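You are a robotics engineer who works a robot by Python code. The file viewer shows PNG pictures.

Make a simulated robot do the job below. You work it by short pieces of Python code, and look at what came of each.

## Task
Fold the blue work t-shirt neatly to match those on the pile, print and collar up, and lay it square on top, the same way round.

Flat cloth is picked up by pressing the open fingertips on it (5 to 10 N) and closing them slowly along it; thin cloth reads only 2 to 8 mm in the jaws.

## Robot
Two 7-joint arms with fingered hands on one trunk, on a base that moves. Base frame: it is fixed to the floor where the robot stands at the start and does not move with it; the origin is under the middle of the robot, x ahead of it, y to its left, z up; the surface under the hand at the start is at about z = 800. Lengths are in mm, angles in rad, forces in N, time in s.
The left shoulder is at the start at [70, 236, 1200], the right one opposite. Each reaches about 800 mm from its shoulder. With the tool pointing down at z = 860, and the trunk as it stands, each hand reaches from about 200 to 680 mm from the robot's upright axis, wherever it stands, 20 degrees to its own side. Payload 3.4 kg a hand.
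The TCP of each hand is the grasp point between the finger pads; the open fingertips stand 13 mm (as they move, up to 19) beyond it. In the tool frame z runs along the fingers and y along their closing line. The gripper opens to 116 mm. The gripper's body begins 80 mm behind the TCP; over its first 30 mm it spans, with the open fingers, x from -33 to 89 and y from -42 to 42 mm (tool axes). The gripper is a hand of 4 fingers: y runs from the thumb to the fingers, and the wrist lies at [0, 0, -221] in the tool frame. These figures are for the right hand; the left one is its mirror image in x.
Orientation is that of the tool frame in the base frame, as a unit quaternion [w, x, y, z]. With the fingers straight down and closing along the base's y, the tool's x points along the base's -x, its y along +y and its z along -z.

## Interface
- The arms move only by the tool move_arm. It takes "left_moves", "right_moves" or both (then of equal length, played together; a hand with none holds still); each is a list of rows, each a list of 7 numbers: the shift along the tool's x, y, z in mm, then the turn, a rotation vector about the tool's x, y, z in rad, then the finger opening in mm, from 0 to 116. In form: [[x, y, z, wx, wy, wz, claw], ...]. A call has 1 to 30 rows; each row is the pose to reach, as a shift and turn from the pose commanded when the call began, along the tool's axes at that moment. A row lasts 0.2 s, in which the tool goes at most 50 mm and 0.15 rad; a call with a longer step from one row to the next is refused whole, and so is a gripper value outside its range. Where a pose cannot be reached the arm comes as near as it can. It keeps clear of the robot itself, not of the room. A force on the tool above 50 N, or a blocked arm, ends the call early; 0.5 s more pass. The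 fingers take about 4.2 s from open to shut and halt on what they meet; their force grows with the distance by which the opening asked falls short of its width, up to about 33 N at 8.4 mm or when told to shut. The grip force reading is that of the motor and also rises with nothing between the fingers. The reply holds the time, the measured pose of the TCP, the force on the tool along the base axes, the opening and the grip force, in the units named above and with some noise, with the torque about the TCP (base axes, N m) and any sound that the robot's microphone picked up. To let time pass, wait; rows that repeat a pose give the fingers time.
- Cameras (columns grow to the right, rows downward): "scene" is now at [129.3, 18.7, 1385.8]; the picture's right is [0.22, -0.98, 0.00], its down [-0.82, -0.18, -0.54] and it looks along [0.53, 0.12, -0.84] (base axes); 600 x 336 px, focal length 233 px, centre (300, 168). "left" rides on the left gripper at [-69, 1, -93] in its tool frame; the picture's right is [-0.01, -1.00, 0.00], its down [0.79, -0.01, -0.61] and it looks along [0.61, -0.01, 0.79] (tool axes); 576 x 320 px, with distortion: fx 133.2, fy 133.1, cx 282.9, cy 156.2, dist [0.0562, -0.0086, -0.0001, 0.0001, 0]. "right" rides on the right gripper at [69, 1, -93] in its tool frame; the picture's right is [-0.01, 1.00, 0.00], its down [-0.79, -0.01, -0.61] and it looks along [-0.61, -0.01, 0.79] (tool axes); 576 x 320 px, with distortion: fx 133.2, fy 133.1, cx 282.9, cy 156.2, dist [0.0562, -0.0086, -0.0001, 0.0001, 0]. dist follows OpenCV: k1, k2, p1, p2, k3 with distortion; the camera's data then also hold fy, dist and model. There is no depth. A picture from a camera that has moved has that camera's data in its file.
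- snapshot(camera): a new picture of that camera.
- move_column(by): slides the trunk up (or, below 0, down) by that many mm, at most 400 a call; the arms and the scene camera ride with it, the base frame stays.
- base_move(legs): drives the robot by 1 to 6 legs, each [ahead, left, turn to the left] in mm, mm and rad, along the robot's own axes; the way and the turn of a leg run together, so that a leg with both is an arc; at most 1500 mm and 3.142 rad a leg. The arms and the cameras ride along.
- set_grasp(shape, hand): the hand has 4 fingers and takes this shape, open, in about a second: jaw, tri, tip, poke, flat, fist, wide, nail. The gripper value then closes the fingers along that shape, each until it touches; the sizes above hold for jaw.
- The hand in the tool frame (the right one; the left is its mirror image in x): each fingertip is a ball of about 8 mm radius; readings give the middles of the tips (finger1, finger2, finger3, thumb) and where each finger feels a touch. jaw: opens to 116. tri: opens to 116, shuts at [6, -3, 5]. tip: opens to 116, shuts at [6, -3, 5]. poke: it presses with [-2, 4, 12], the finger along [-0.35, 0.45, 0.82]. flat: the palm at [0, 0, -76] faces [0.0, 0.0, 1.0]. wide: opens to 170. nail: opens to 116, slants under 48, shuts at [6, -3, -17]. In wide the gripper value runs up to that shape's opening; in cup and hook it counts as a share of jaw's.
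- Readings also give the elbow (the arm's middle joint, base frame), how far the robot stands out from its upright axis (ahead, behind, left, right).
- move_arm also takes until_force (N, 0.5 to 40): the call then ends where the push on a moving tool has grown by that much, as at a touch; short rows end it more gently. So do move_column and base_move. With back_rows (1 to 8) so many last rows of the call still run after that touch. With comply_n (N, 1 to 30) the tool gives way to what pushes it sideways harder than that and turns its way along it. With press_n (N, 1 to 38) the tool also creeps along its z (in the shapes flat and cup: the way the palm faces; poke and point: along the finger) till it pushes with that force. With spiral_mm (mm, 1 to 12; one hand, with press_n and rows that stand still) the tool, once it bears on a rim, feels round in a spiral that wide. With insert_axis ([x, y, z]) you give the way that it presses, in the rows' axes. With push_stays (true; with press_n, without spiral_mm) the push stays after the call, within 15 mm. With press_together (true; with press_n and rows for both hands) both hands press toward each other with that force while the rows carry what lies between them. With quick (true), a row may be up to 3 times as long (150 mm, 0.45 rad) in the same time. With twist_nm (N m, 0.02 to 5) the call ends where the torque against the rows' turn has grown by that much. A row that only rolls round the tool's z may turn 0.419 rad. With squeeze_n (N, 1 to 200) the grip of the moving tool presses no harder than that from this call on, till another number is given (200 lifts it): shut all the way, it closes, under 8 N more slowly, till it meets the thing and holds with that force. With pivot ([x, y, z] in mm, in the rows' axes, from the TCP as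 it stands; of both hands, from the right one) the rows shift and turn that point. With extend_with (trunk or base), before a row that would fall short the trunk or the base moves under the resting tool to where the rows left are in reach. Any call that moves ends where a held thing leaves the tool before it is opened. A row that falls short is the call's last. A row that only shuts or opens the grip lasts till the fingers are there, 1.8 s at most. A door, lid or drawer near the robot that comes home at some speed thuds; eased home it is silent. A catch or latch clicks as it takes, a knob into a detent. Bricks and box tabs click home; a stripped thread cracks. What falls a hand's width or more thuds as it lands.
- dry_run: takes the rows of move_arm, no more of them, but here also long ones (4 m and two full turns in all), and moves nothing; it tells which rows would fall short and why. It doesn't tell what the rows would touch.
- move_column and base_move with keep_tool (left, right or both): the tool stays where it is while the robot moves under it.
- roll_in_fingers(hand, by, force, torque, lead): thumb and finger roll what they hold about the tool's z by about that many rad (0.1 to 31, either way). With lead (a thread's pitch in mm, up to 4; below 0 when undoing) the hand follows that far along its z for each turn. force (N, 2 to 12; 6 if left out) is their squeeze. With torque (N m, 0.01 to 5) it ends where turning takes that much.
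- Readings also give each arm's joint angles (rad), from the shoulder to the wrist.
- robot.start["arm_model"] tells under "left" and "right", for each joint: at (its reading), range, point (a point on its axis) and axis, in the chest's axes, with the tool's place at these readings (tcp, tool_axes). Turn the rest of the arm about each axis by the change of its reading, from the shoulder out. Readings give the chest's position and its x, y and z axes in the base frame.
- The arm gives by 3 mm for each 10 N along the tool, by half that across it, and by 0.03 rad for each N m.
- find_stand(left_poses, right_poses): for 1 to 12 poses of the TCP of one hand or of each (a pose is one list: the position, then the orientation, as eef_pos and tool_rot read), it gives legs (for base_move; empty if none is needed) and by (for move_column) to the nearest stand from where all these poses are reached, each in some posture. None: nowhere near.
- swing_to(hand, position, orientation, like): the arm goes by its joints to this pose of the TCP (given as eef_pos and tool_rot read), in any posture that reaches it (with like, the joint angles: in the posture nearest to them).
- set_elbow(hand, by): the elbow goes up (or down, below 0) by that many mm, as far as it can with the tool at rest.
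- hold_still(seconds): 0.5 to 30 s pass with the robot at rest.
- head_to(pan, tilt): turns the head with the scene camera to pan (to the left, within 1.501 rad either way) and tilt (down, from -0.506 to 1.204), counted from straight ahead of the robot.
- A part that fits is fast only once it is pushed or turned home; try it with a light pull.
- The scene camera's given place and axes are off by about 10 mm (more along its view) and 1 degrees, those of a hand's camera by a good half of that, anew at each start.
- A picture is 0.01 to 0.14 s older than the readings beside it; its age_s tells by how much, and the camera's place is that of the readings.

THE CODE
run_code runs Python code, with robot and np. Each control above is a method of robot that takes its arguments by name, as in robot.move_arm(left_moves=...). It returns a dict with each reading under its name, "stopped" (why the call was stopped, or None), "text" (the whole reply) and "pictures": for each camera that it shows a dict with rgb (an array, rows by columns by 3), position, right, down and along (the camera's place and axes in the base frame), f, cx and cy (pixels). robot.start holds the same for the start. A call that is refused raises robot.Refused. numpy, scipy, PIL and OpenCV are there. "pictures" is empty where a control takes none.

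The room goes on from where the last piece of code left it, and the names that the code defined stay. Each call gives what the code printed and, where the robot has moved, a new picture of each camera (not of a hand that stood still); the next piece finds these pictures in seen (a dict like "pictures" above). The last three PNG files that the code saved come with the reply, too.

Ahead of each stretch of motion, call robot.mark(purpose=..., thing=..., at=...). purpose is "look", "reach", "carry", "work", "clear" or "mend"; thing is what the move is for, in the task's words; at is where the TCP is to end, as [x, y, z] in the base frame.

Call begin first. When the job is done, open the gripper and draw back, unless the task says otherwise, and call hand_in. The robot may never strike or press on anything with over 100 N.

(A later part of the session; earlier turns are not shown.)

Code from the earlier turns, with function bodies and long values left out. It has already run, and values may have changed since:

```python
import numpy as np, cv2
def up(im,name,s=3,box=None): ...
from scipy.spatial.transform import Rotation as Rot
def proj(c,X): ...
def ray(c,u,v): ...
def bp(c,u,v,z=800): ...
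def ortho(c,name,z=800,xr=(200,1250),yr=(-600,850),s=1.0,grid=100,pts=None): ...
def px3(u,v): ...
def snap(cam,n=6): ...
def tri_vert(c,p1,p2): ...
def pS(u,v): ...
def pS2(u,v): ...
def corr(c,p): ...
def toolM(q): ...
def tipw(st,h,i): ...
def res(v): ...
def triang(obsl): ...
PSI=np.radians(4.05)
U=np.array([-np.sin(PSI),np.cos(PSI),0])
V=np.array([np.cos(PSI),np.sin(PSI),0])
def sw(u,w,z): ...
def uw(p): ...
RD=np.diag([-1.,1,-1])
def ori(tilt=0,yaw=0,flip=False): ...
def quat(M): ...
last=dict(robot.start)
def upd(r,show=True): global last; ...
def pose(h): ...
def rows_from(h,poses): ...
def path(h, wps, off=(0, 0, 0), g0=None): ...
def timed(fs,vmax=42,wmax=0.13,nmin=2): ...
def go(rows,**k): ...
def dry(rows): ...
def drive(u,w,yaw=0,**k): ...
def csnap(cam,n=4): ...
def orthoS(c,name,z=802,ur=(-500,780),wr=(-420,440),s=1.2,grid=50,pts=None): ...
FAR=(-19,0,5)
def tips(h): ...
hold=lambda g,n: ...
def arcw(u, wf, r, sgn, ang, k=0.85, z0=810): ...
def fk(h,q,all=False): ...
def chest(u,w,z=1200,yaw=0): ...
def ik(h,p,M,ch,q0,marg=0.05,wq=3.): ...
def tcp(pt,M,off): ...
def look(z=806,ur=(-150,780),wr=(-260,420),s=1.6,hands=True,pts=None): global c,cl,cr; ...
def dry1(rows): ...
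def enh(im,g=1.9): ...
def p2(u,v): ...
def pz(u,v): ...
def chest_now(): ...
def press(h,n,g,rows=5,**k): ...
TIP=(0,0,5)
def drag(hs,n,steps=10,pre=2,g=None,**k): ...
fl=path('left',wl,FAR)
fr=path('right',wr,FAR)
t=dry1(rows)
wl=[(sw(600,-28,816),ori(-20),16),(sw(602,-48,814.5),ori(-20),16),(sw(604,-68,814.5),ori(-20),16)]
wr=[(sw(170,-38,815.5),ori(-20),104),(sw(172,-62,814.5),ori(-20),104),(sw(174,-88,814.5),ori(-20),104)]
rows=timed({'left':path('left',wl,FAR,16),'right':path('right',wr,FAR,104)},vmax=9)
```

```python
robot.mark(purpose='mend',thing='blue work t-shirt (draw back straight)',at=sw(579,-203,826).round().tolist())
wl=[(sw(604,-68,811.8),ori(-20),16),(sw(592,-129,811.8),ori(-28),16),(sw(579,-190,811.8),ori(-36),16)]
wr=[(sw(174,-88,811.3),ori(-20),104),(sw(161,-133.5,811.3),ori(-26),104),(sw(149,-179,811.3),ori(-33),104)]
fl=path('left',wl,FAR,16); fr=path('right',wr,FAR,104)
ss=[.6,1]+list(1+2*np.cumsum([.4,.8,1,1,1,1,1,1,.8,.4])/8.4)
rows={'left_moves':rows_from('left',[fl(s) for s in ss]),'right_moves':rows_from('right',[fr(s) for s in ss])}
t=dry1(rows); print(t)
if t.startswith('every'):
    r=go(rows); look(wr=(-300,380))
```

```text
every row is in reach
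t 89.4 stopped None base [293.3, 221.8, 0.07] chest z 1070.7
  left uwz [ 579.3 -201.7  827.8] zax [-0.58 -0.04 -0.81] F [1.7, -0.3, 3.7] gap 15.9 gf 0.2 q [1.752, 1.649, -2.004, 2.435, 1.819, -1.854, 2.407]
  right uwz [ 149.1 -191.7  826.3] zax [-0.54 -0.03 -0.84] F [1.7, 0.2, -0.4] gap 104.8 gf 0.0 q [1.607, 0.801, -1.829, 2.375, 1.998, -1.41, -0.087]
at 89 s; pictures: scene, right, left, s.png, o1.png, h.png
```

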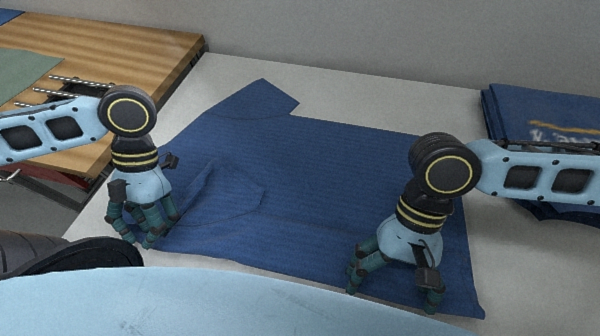

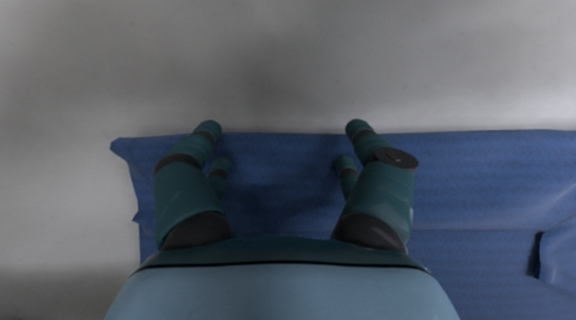

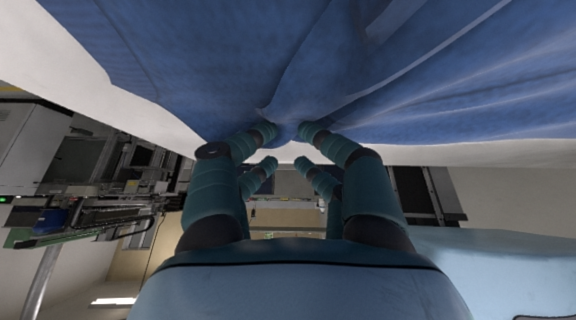

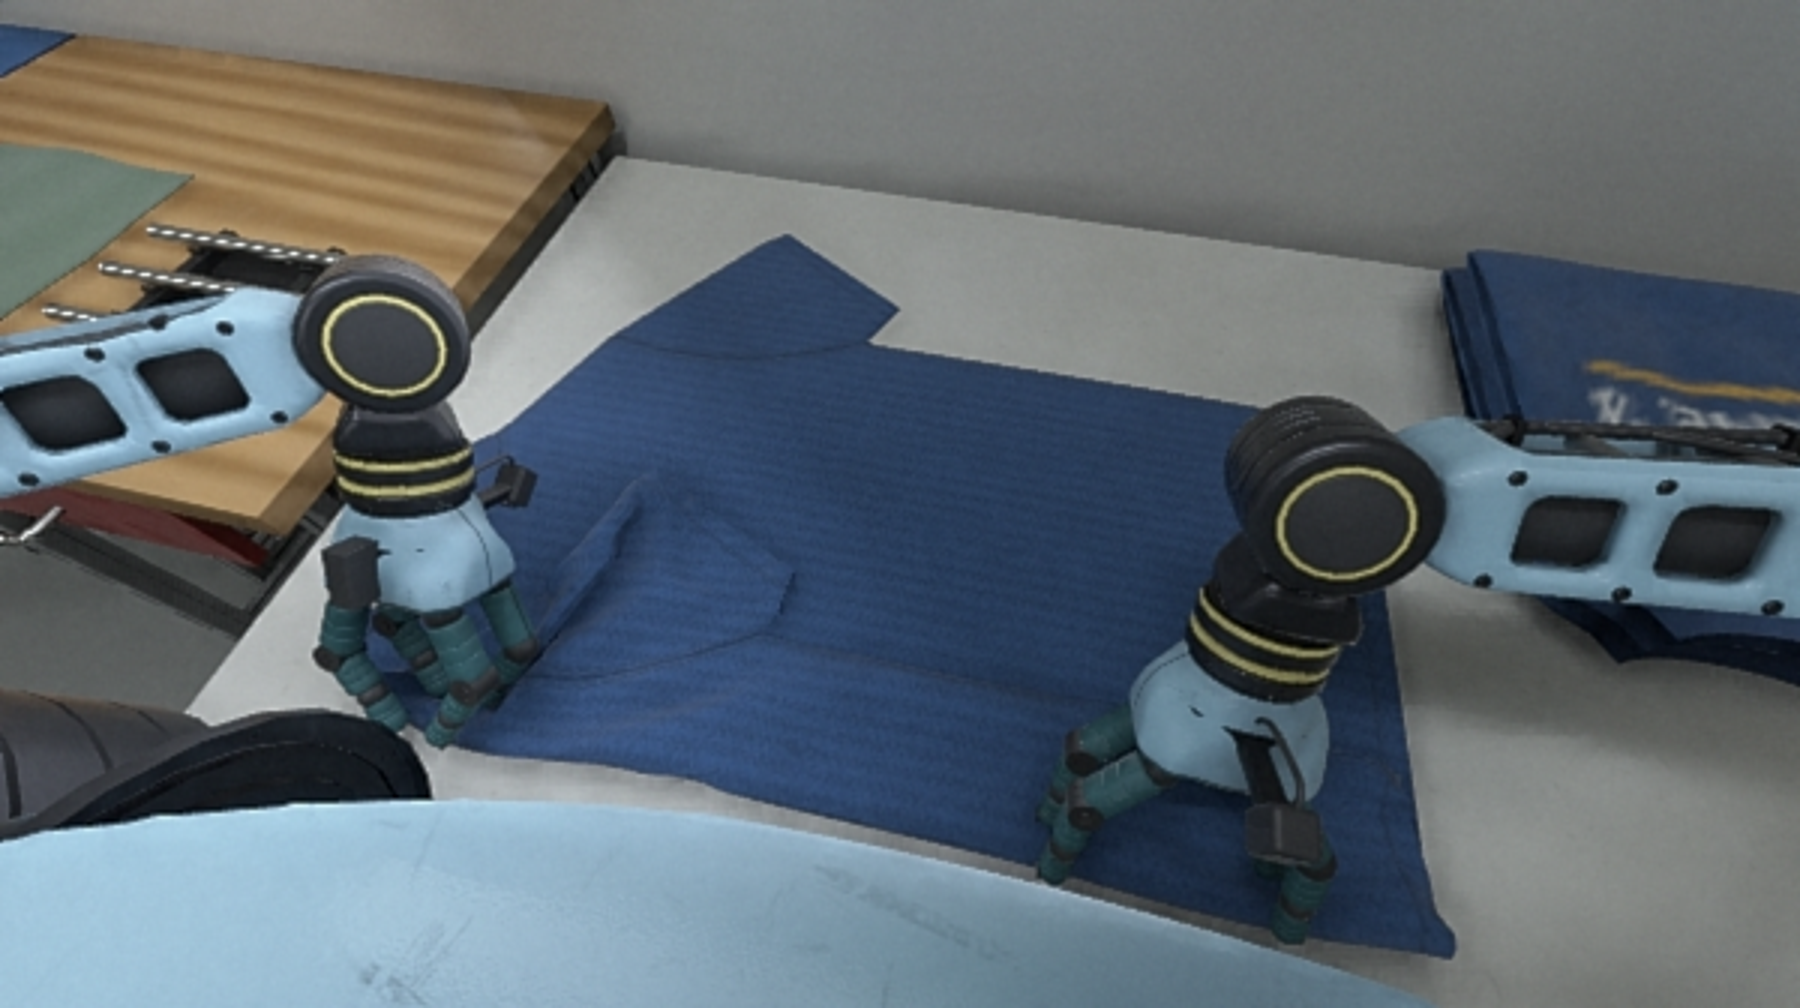

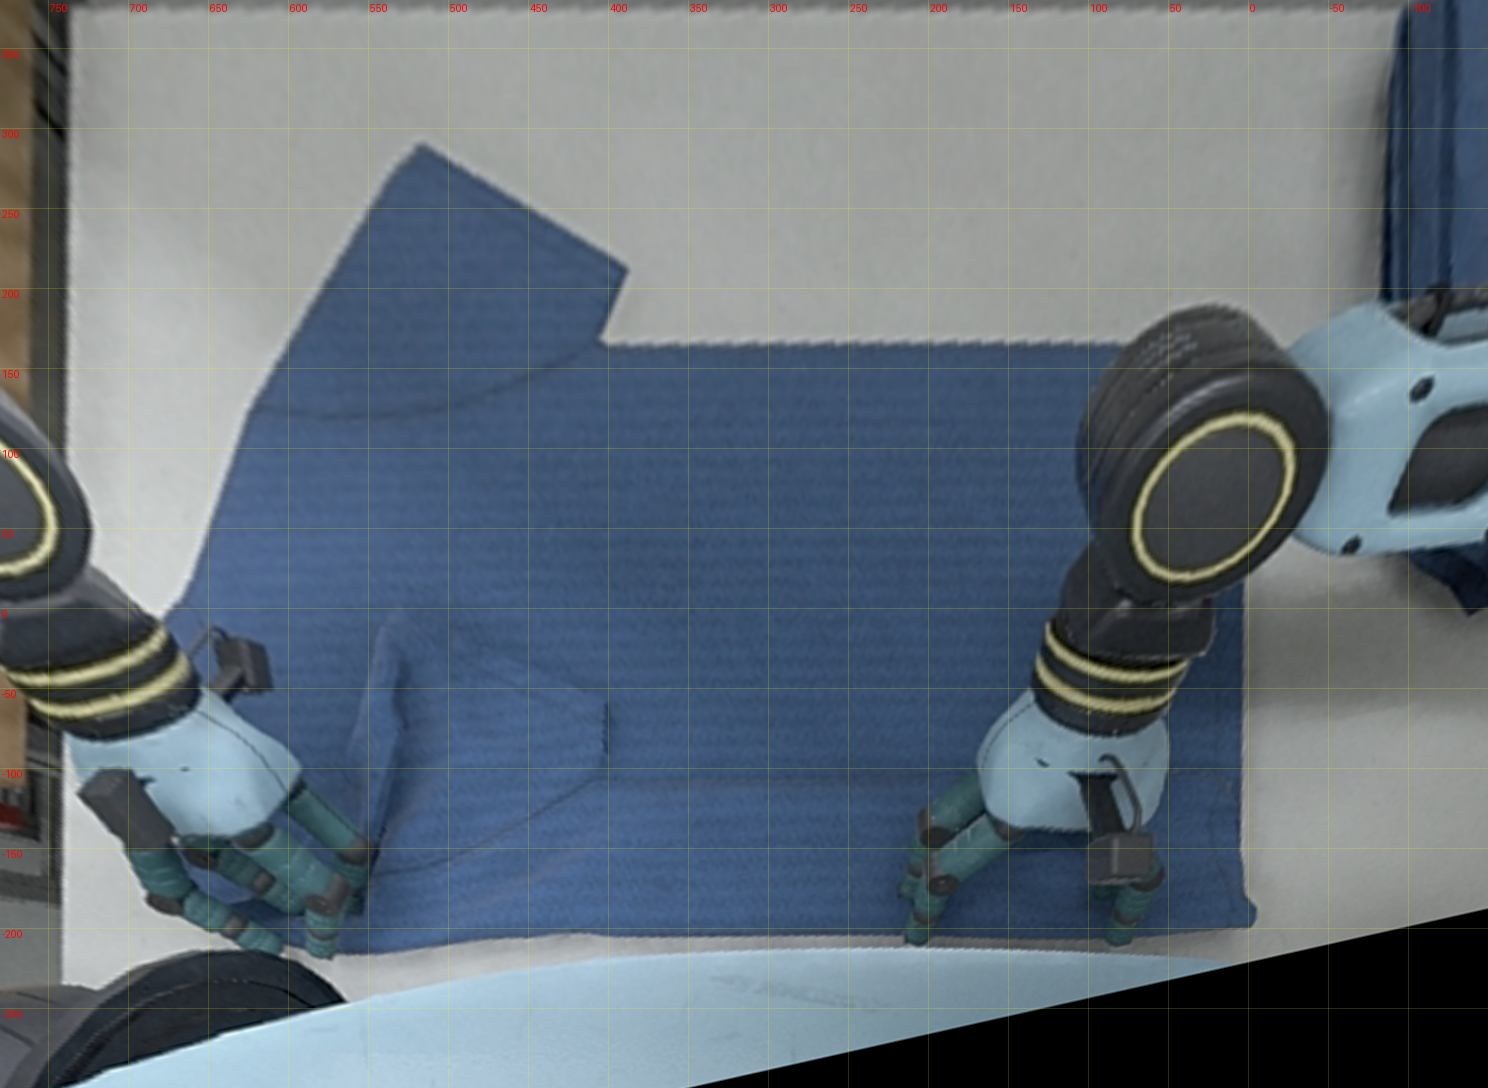

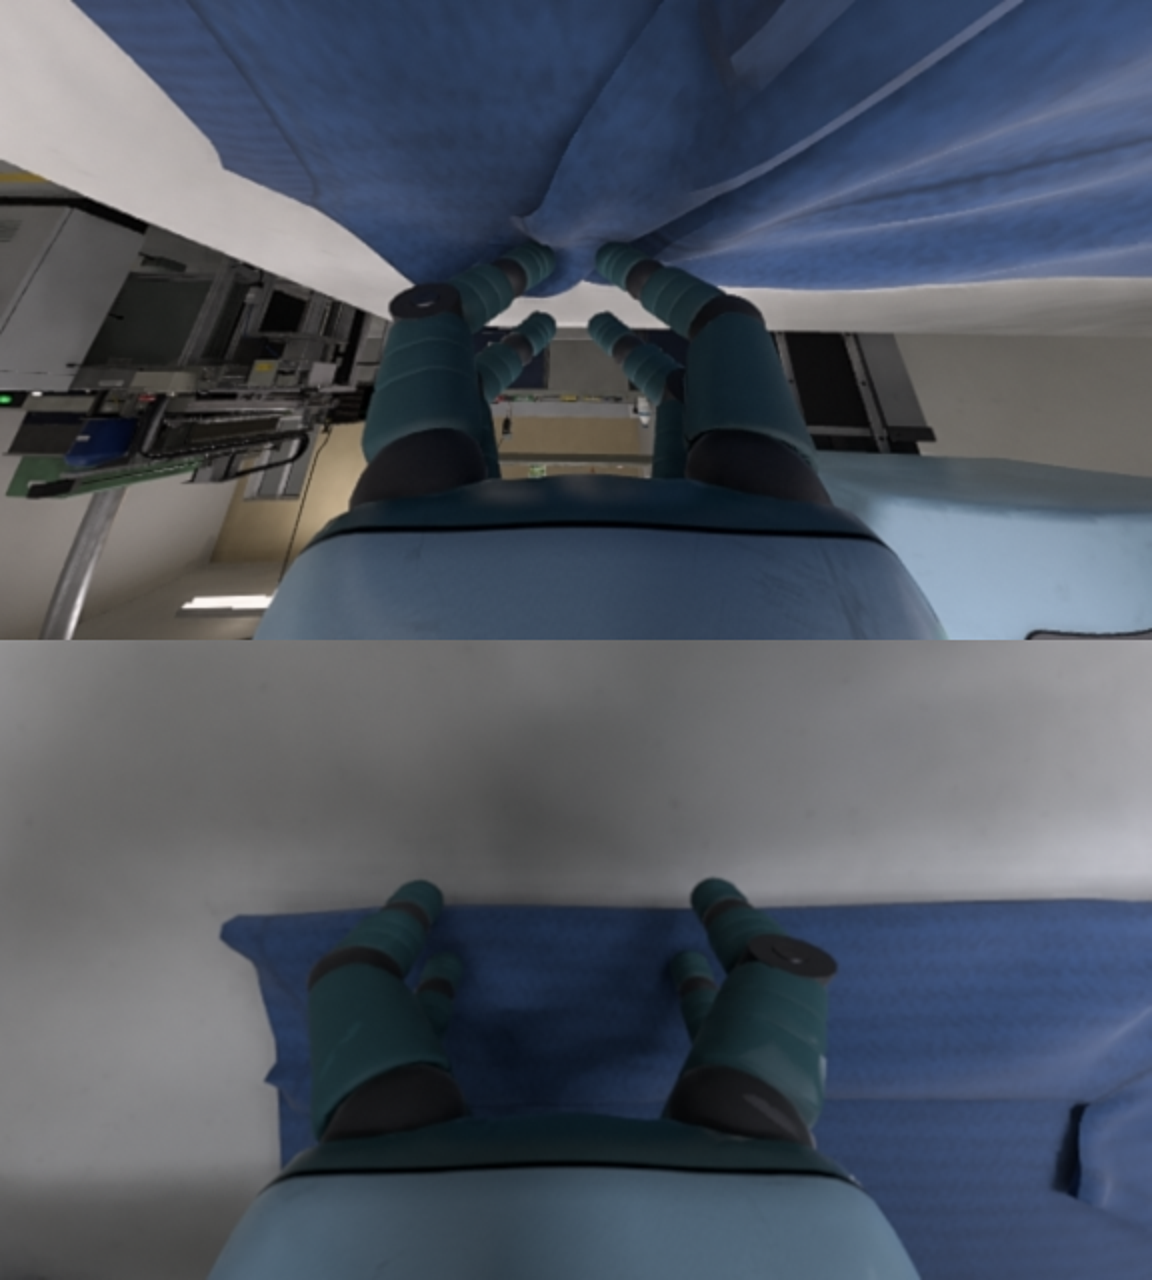

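```python
def oriX(tilt=0,yaw=-90,side=0):
    # closing along w (yaw -90); tilt>0: fingers point away (+w); side>0: fingers point to +u
    return Rot.from_euler('z',PSI).as_matrix()@Rot.from_euler('y',-np.radians(tilt)).as_matrix()@Rot.from_euler('x',np.radians(side)).as_matrix()@Rot.from_euler('z',np.radians(yaw)).as_matrix()@RD
print(oriX(0,0,30)[:,2].round(2))
qL=np.array([1.8,.7,-1.9,1.3,1.8,-1.4,.55]); qR=np.array([1.7,.8,-1.8,1.6,1.7,-1.4,.9])
def chk(h,pt,M,ch,q0,off=TIP):
    q,e=ik(h,tcp(pt,M,off),M,ch,q0); a,B,pts=fk(h,q,True); return 'e%.0f'%e+' q'+str(q.round(1))+' wrist(body)'+str(pts[5].round())+' elbow'+str(uw(ch[0]+ch[1]@pts[3]).round())
c0=chest(266,-378,1070)
print(chk('left',sw(512,238,810),oriX(),c0,qL)); print(chk('right',sw(33,137,810),oriX(),c0,qR))
for nm,cc in [('same',c0),('up',chest(266,-378,1250)),('back',chest(266,-500,1070))]:
    print(nm)
    print('  top',chk('left',sw(512,75,935),oriX(10),cc,qL)); print('  top',chk('right',sw(33,72,855),oriX(10),cc,qR))
    print('  end',chk('left',sw(512,-60,840),oriX(32),cc,qL)); print('  end',chk('right',sw(33,25,835),oriX(32),cc,qR))
```

```text
[-0.04  0.5  -0.87]
e0 q[ 1.7  0.5 -1.9  0.9  1.8 -1.4  0.4] wrist(body)[613. 246. -34.] elbow[ 598.  -51. 1083.]
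e0 q[ 1.7  0.8 -1.8  1.6  1.6 -1.4  0.8] wrist(body)[ 512. -233.  -33.] elbow[-151. -101. 1087.]
same
  top e0 q[ 2.   1.1 -1.8  2.   1.7 -1.5  0.9] wrist(body)[411. 246.  88.] elbow[ 732. -173. 1132.]
  top e0 q[ 1.8  1.1 -1.8  2.1  1.5 -1.4  1. ] wrist(body)[ 408. -233.    8.] elbow[-202. -160. 1097.]
  end e83 q[ 2.1  1.4 -2.2  2.5  1.3 -1.3  1. ] wrist(body)[313. 261. -16.] elbow[ 768. -246. 1090.]
  end e23 q[ 1.7  1.3 -1.9  2.5  1.  -1.3  1.3] wrist(body)[ 312. -232.  -37.] elbow[-229. -211. 1076.]
up
  top e0 q[ 1.7  1.1 -2.   2.   1.3 -1.1  1. ] wrist(body)[411. 246. -92.] elbow[ 728. -154. 1259.]
  top e0 q[ 1.5  1.  -2.   1.9  1.1 -1.   1.1] wrist(body)[ 408. -233. -172.] elbow[-181. -133. 1217.]
  end e0 q[ 1.2  1.3 -2.2  2.4 -0.  -1.1  1.7] wrist(body)[ 196.  246. -218.] elbow[ 760. -233. 1200.]
  end e0 q[ 1.2  1.1 -2.   2.2  0.2 -1.   1.6] wrist(body)[ 281. -233. -223.] elbow[-210. -188. 1185.]
back
  top e0 q[ 2.   0.8 -1.9  1.4  1.7 -1.4  0.6] wrist(body)[533. 246.  88.] elbow[ 669. -225. 1145.]
  top e0 q[ 1.7  0.8 -1.8  1.5  1.6 -1.3  0.7] wrist(body)[ 530. -233.    8.] elbow[-142. -216. 1102.]
  end e0 q[ 1.8  1.4 -1.9  2.4  0.9 -1.2  1.2] wrist(body)[318. 246. -38.] elbow[ 763. -347. 1077.]
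  end e0 q[ 1.7  1.1 -1.8  2.1  1.  -1.1  1.2] wrist(body)[ 403. -233.  -43.] elbow[-203. -281. 1078.]
at 89 s; pictures: none, as the robot has not moved
```

```python
robot.mark(purpose='reach',thing='blue work t-shirt (far sleeve and hem corner)',at=sw(512,238,835).round().tolist())
wl=[(sw(575,-180,860),oriX(-32,-5),20),(sw(540,40,885),oriX(-10,-45),36),(sw(513,225,860),oriX(0,-88),44),(sw(512,238,830),oriX(),44)]
wr=[(sw(147,-172,858),oriX(-30,-5),96),(sw(90,-20,880),oriX(-10,-45),62),(sw(36,128,858),oriX(0,-88),36),(sw(33,136,830),oriX(),32)]
rows=timed({'left':path('left',wl,TIP),'right':path('right',wr,TIP)},vmax=40); t=dry1(rows); print(t,len(rows['left_moves']))
if t.startswith('every'):
    r=go(rows)
    c=csnap('scene');cl=csnap('left');cr=csnap('right')
    orthoS(c,'o1.png',z=806,ur=(-150,780),wr=(-300,380),s=1.6)
    orthoS(cl,'o2.png',z=803,ur=(420,620),wr=(160,320),s=5,grid=20,pts=[uw(t) for t in tips('left')])
    orthoS(cr,'o3.png',z=803,ur=(-60,140),wr=(60,220),s=5,grid=20,pts=[uw(t) for t in tips('right')])
```

```text
every row is in reach 16
t 93.9 stopped None base [293.3, 221.8, 0.07] chest z 1071.2
  left uwz [510.8 237.8 831.7] zax [-0.  0. -1.] F [-0.3, -0.7, -0.1] gap 42.1 gf 0.1 q [1.618, 0.494, -1.738, 0.908, 1.691, -1.484, 0.403]
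  right uwz [ 32.9 136.3 833. ] zax [-0.01 -0.   -1.  ] F [0.0, 0.1, 0.1] gap 32.0 gf 0.0 q [1.785, 0.806, -1.904, 1.604, 1.714, -1.395, 0.756]
at 94 s; pictures: scene, right, left, o1.png, o2.png, o3.png
```

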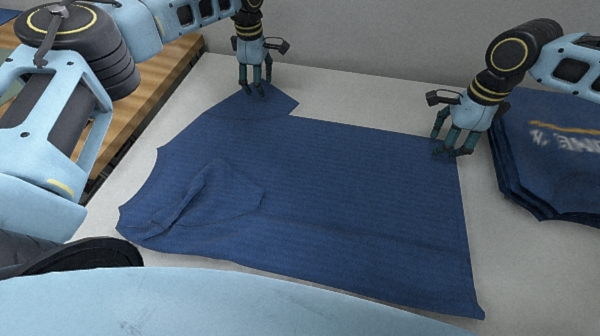

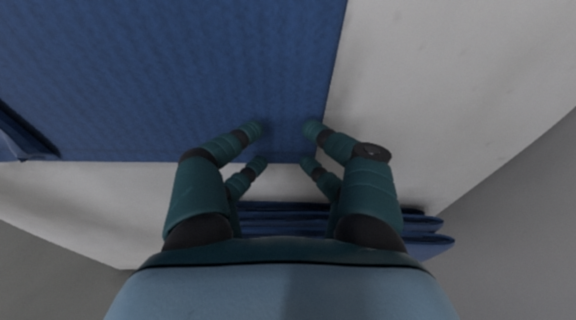

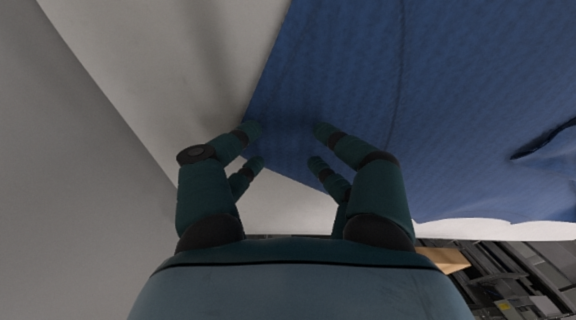

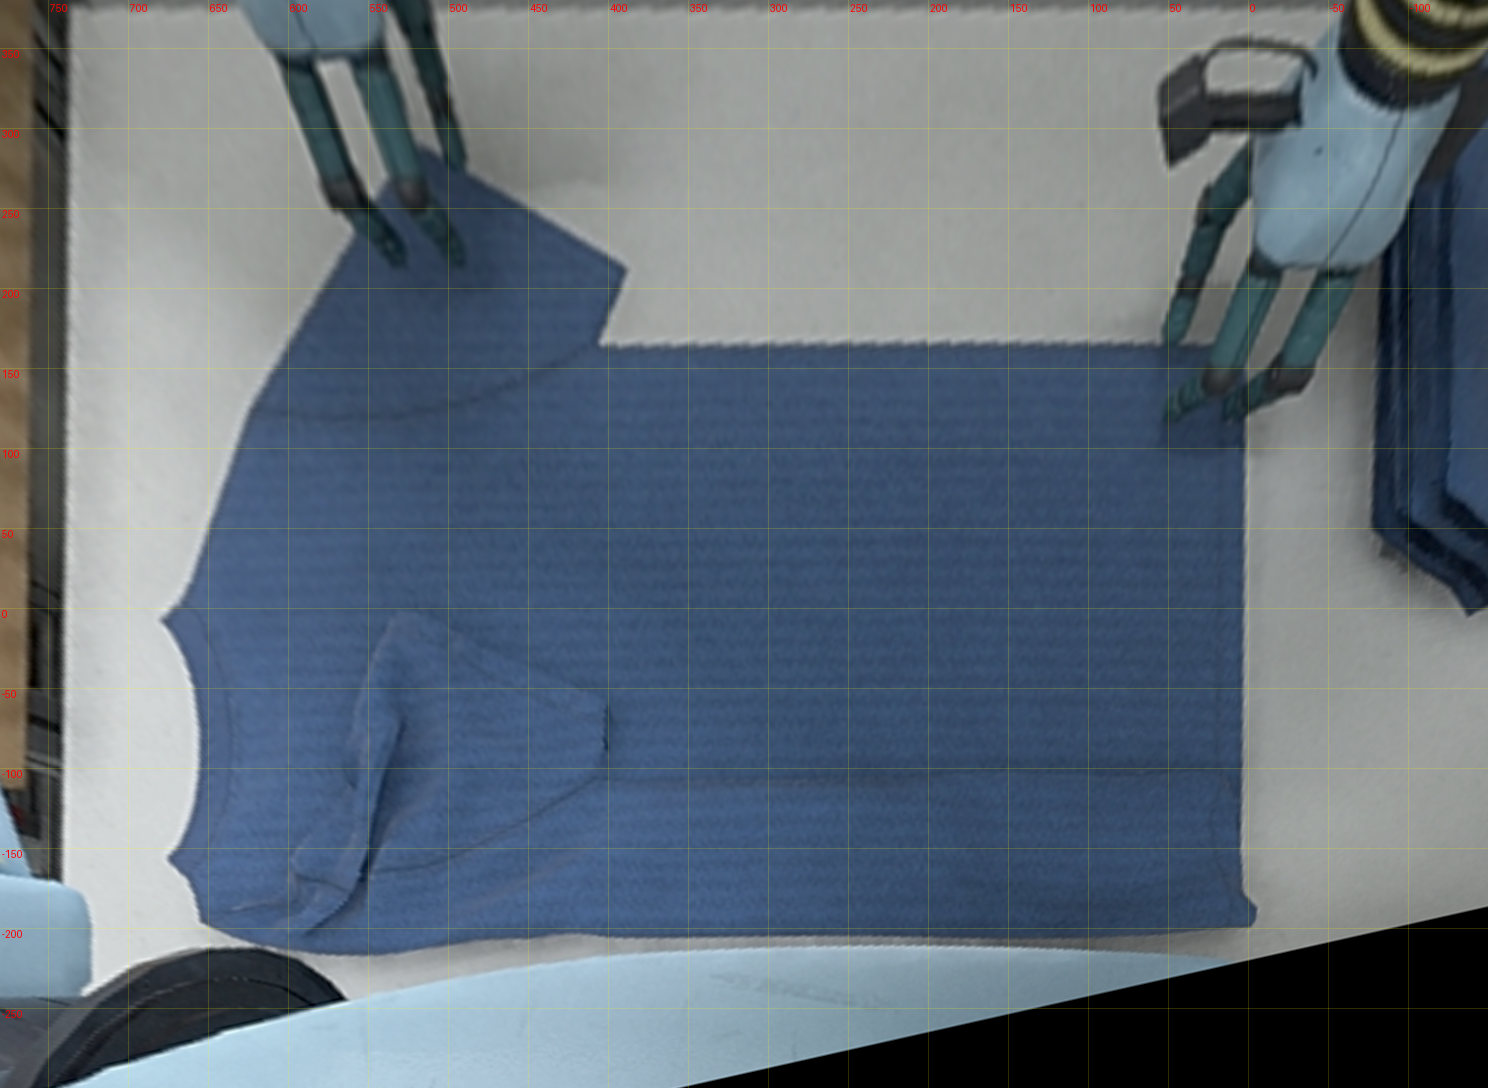

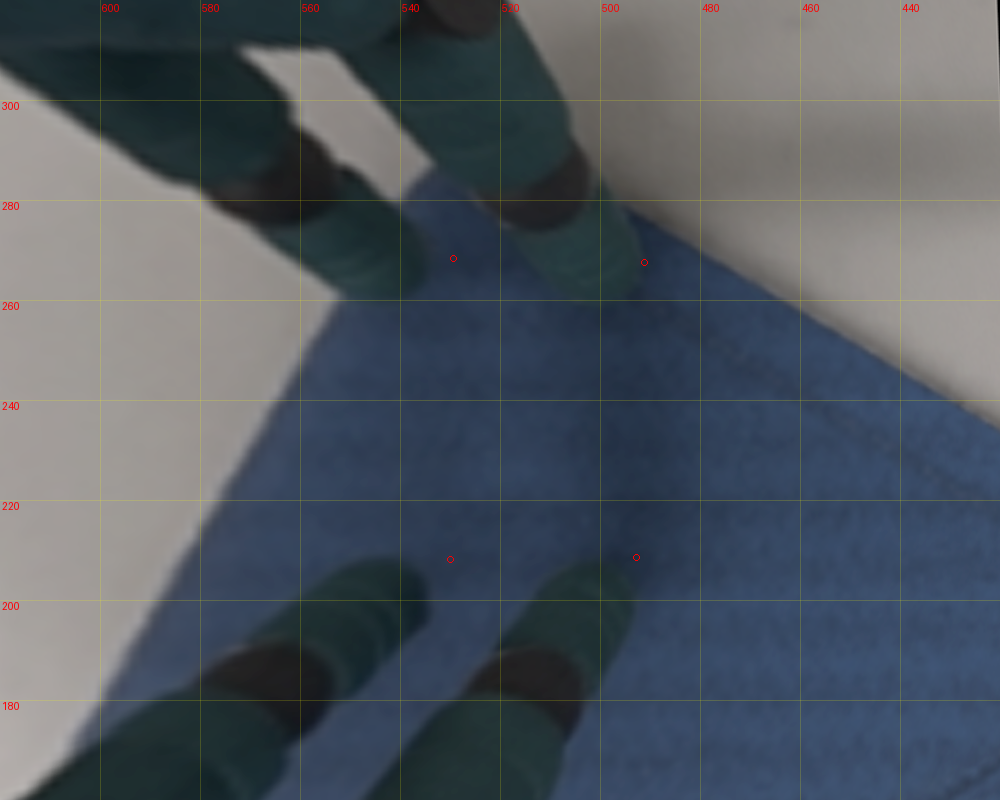

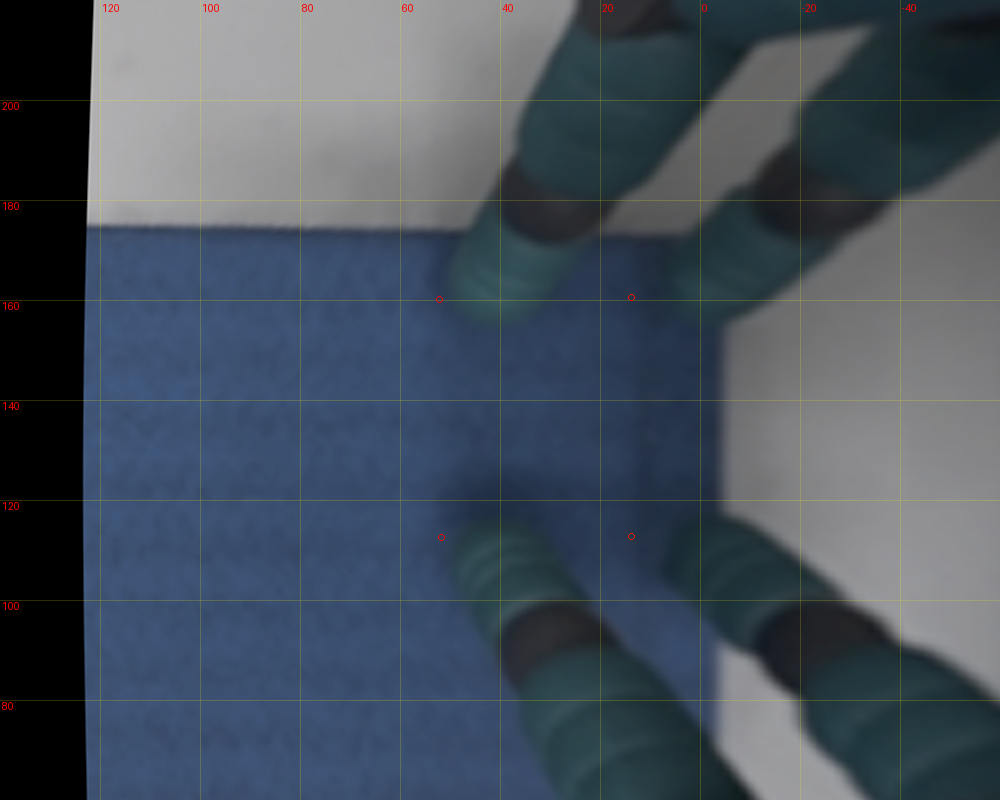

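```python
rows=timed({'left':path('left',[(sw(514,241,812.5),oriX(),44)],TIP,44),'right':path('right',[(sw(30,140,812.5),oriX(),32)],TIP,32)},vmax=14)
r=go(rows)
gl=[44]*4+[39,34,29,24,19,14,9,0,0,0]; gr=[32]*6+[28,24,20,16,12,0,0,0]
r=go(dict(left_moves=[[0,-min(20,(44-g)/2),0,0,0,0,g] for g in gl],right_moves=[[0,-min(14,(32-g)/2),0,0,0,0,g] for g in gr]),press_n=7)
print(last['left_fingertips'],last['right_fingertips'])
cl=snap('left');cr=snap('right')
up(enh(cl['rgb'],1.8),'l.png',5,(160,40,420,240));up(enh(cr['rgb'],1.8),'r.png',5,(160,40,420,240))
```

```text
t 95.0 stopped None base [293.3, 221.8, 0.07] chest z 1071.2
  left uwz [514.3 240.8 817.2] zax [-0.  0. -1.] F [-0.6, -0.3, -0.1] gap 42.1 gf 0.2 q [1.588, 0.48, -1.735, 0.867, 1.684, -1.463, 0.379]
  right uwz [ 30.2 139.4 817.2] zax [ 0. -0. -1.] F [0.2, 0.6, 0.3] gap 32.0 gf 0.0 q [1.754, 0.805, -1.911, 1.59, 1.691, -1.361, 0.754]
t 98.1 stopped None base [293.4, 221.8, 0.07] chest z 1071.3
  left uwz [513.9 221.1 811.6] zax [-0.  0. -1.] F [1.7, -0.6, 8.0] gap 15.3 gf 33.3 q [1.585, 0.571, -1.735, 1.042, 1.66, -1.443, 0.463]
  right uwz [ 30.6 126.3 812.4] zax [ 0. -0. -1.] F [2.7, 0.5, 8.2] gap 16.1 gf 32.7 q [1.747, 0.838, -1.913, 1.653, 1.669, -1.349, 0.787]
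[[-18.3, 5.0, 0.6], [18.7, 9.0, 1.2], [19.6, -6.2, 2.3], [-17.8, -10.2, 1.4]] [[19.1, 6.6, 0.5], [-19.5, 8.0, 1.3], [-18.6, -7.5, 1.3], [18.8, -11.0, 2.2]]
at 98 s; pictures: scene, right, left, l.png, r.png
```

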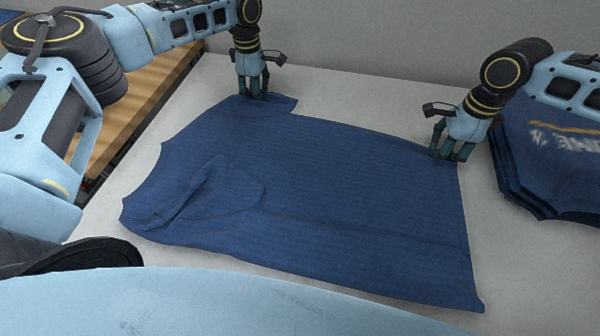

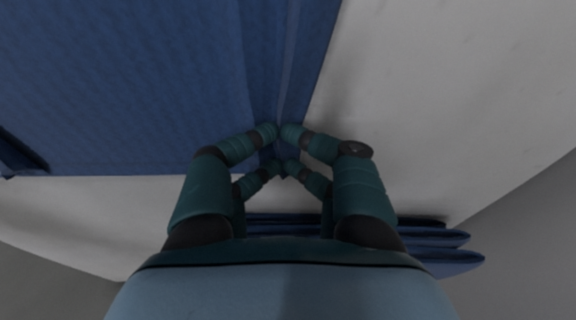

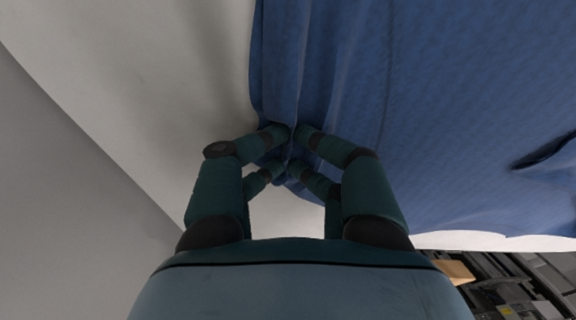

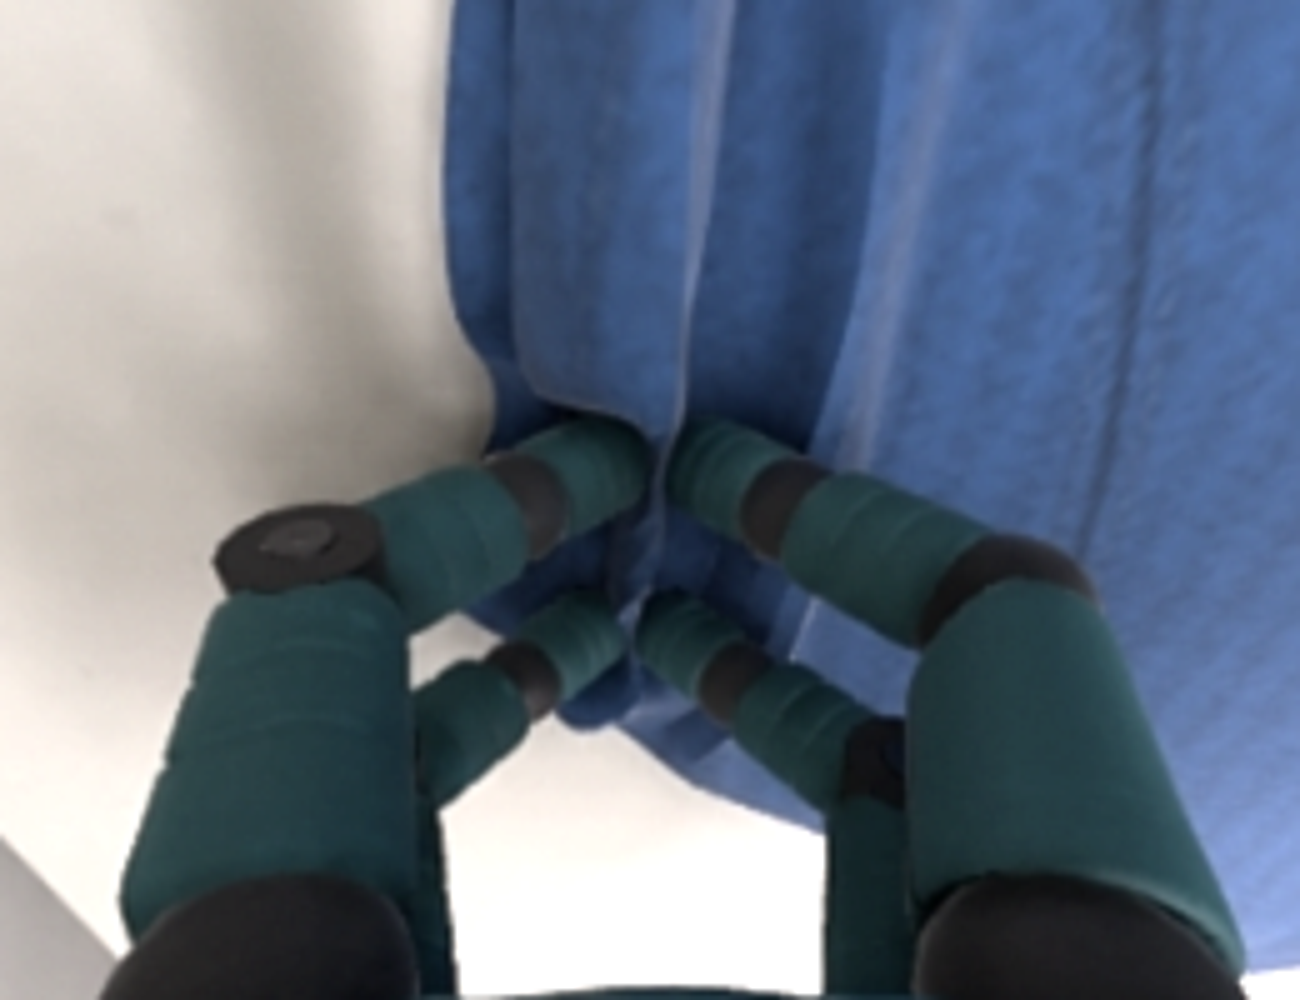

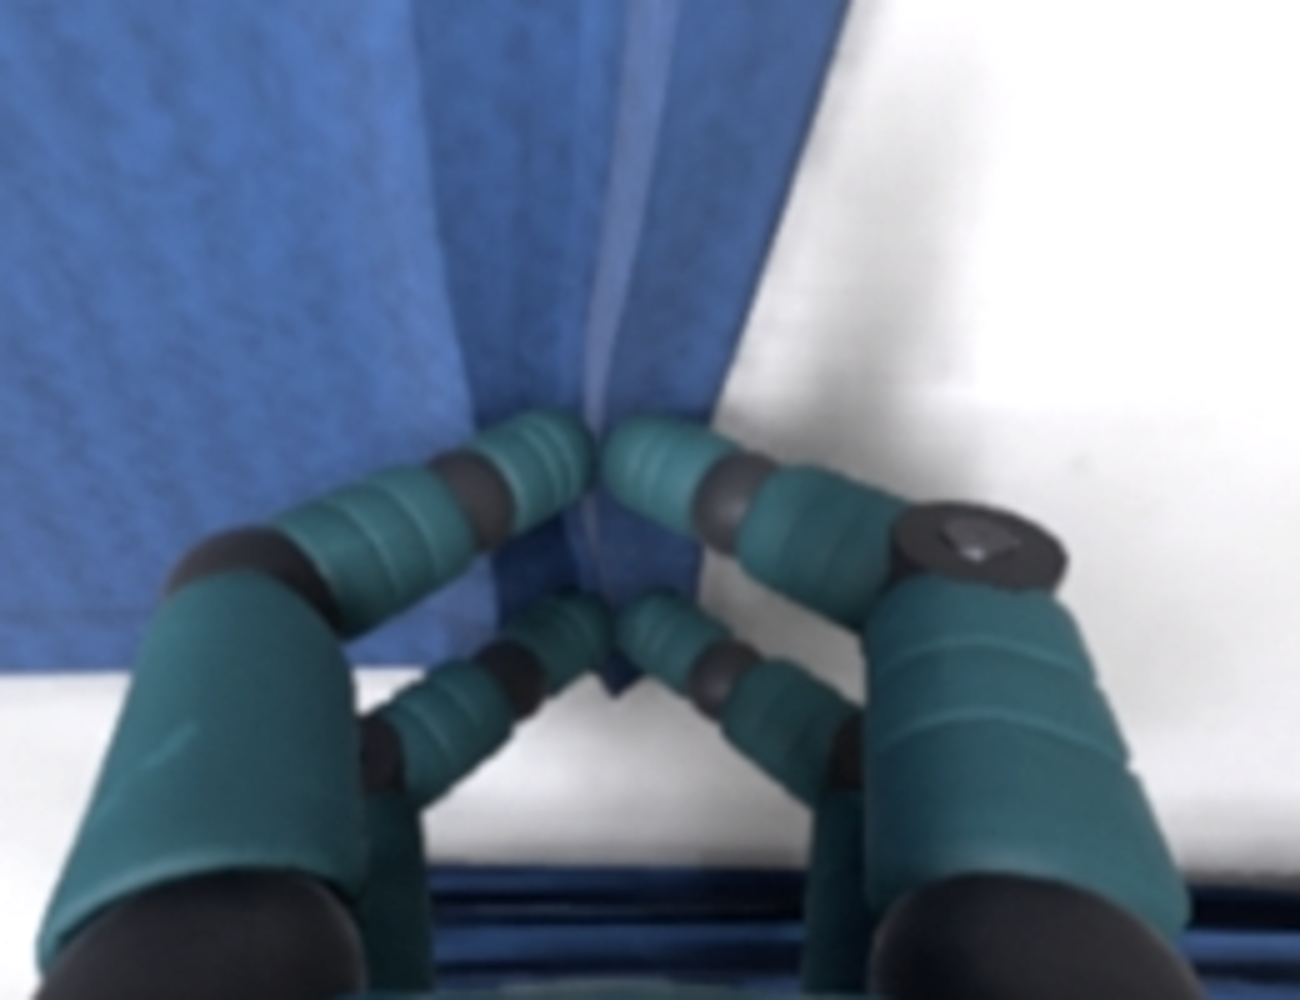

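```python
robot.mark(purpose='work',thing='blue work t-shirt (fold far side in)',at=sw(514,78,940).round().tolist())
wl=[(sw(514,203,852),oriX(2),0),(sw(514,150,908),oriX(6),0),(sw(514,78,938),oriX(10),0)]
wr=[(sw(30,120,827),oriX(2),0),(sw(30,101,847),oriX(6),0),(sw(30,76,857),oriX(10),0)]
rows=timed({'left':path('left',wl,TIP,0),'right':path('right',wr,TIP,0)},vmax=22); t=dry1(rows); print(t,len(rows['left_moves']))
if t.startswith('every'):
    r=go(rows)
    if not r['stopped']: r=upd(robot.move_column(by=180,keep_tool='both'))
    look(wr=(-300,380))
```

```text
every row is in reach 11
t 101.0 stopped None base [293.3, 221.8, 0.07] chest z 1069.5
  left uwz [514.4  76.4 940.2] zax [ 0.18  0.01 -0.98] F [-0.4, -0.8, -0.7] gap 15.1 gf 33.6 q [1.876, 1.129, -1.627, 2.026, 1.648, -1.593, 0.897]
  right uwz [ 30.6  74.9 859.3] zax [ 0.17  0.01 -0.99] F [0.4, 0.7, -0.4] gap 15.9 gf 32.7 q [1.868, 1.084, -1.874, 2.073, 1.531, -1.372, 0.984]
t 104.3 stopped None base [293.3, 221.8, 0.07] chest z 1251.0
  left uwz [514.5  76.5 939.4] zax [ 0.17  0.01 -0.99] F [-0.4, -0.6, -0.8] gap 15.1 gf 32.6 q [1.56, 1.11, -1.857, 2.019, 1.288, -1.203, 0.976]
  right uwz [ 29.7  74.1 859. ] zax [ 0.17  0.01 -0.99] F [0.1, 0.5, -0.2] gap 15.6 gf 32.9 q [1.536, 0.941, -2.087, 1.895, 1.185, -0.981, 1.107]
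at 104 s; pictures: scene, right, left, s.png, o1.png, h.png
```

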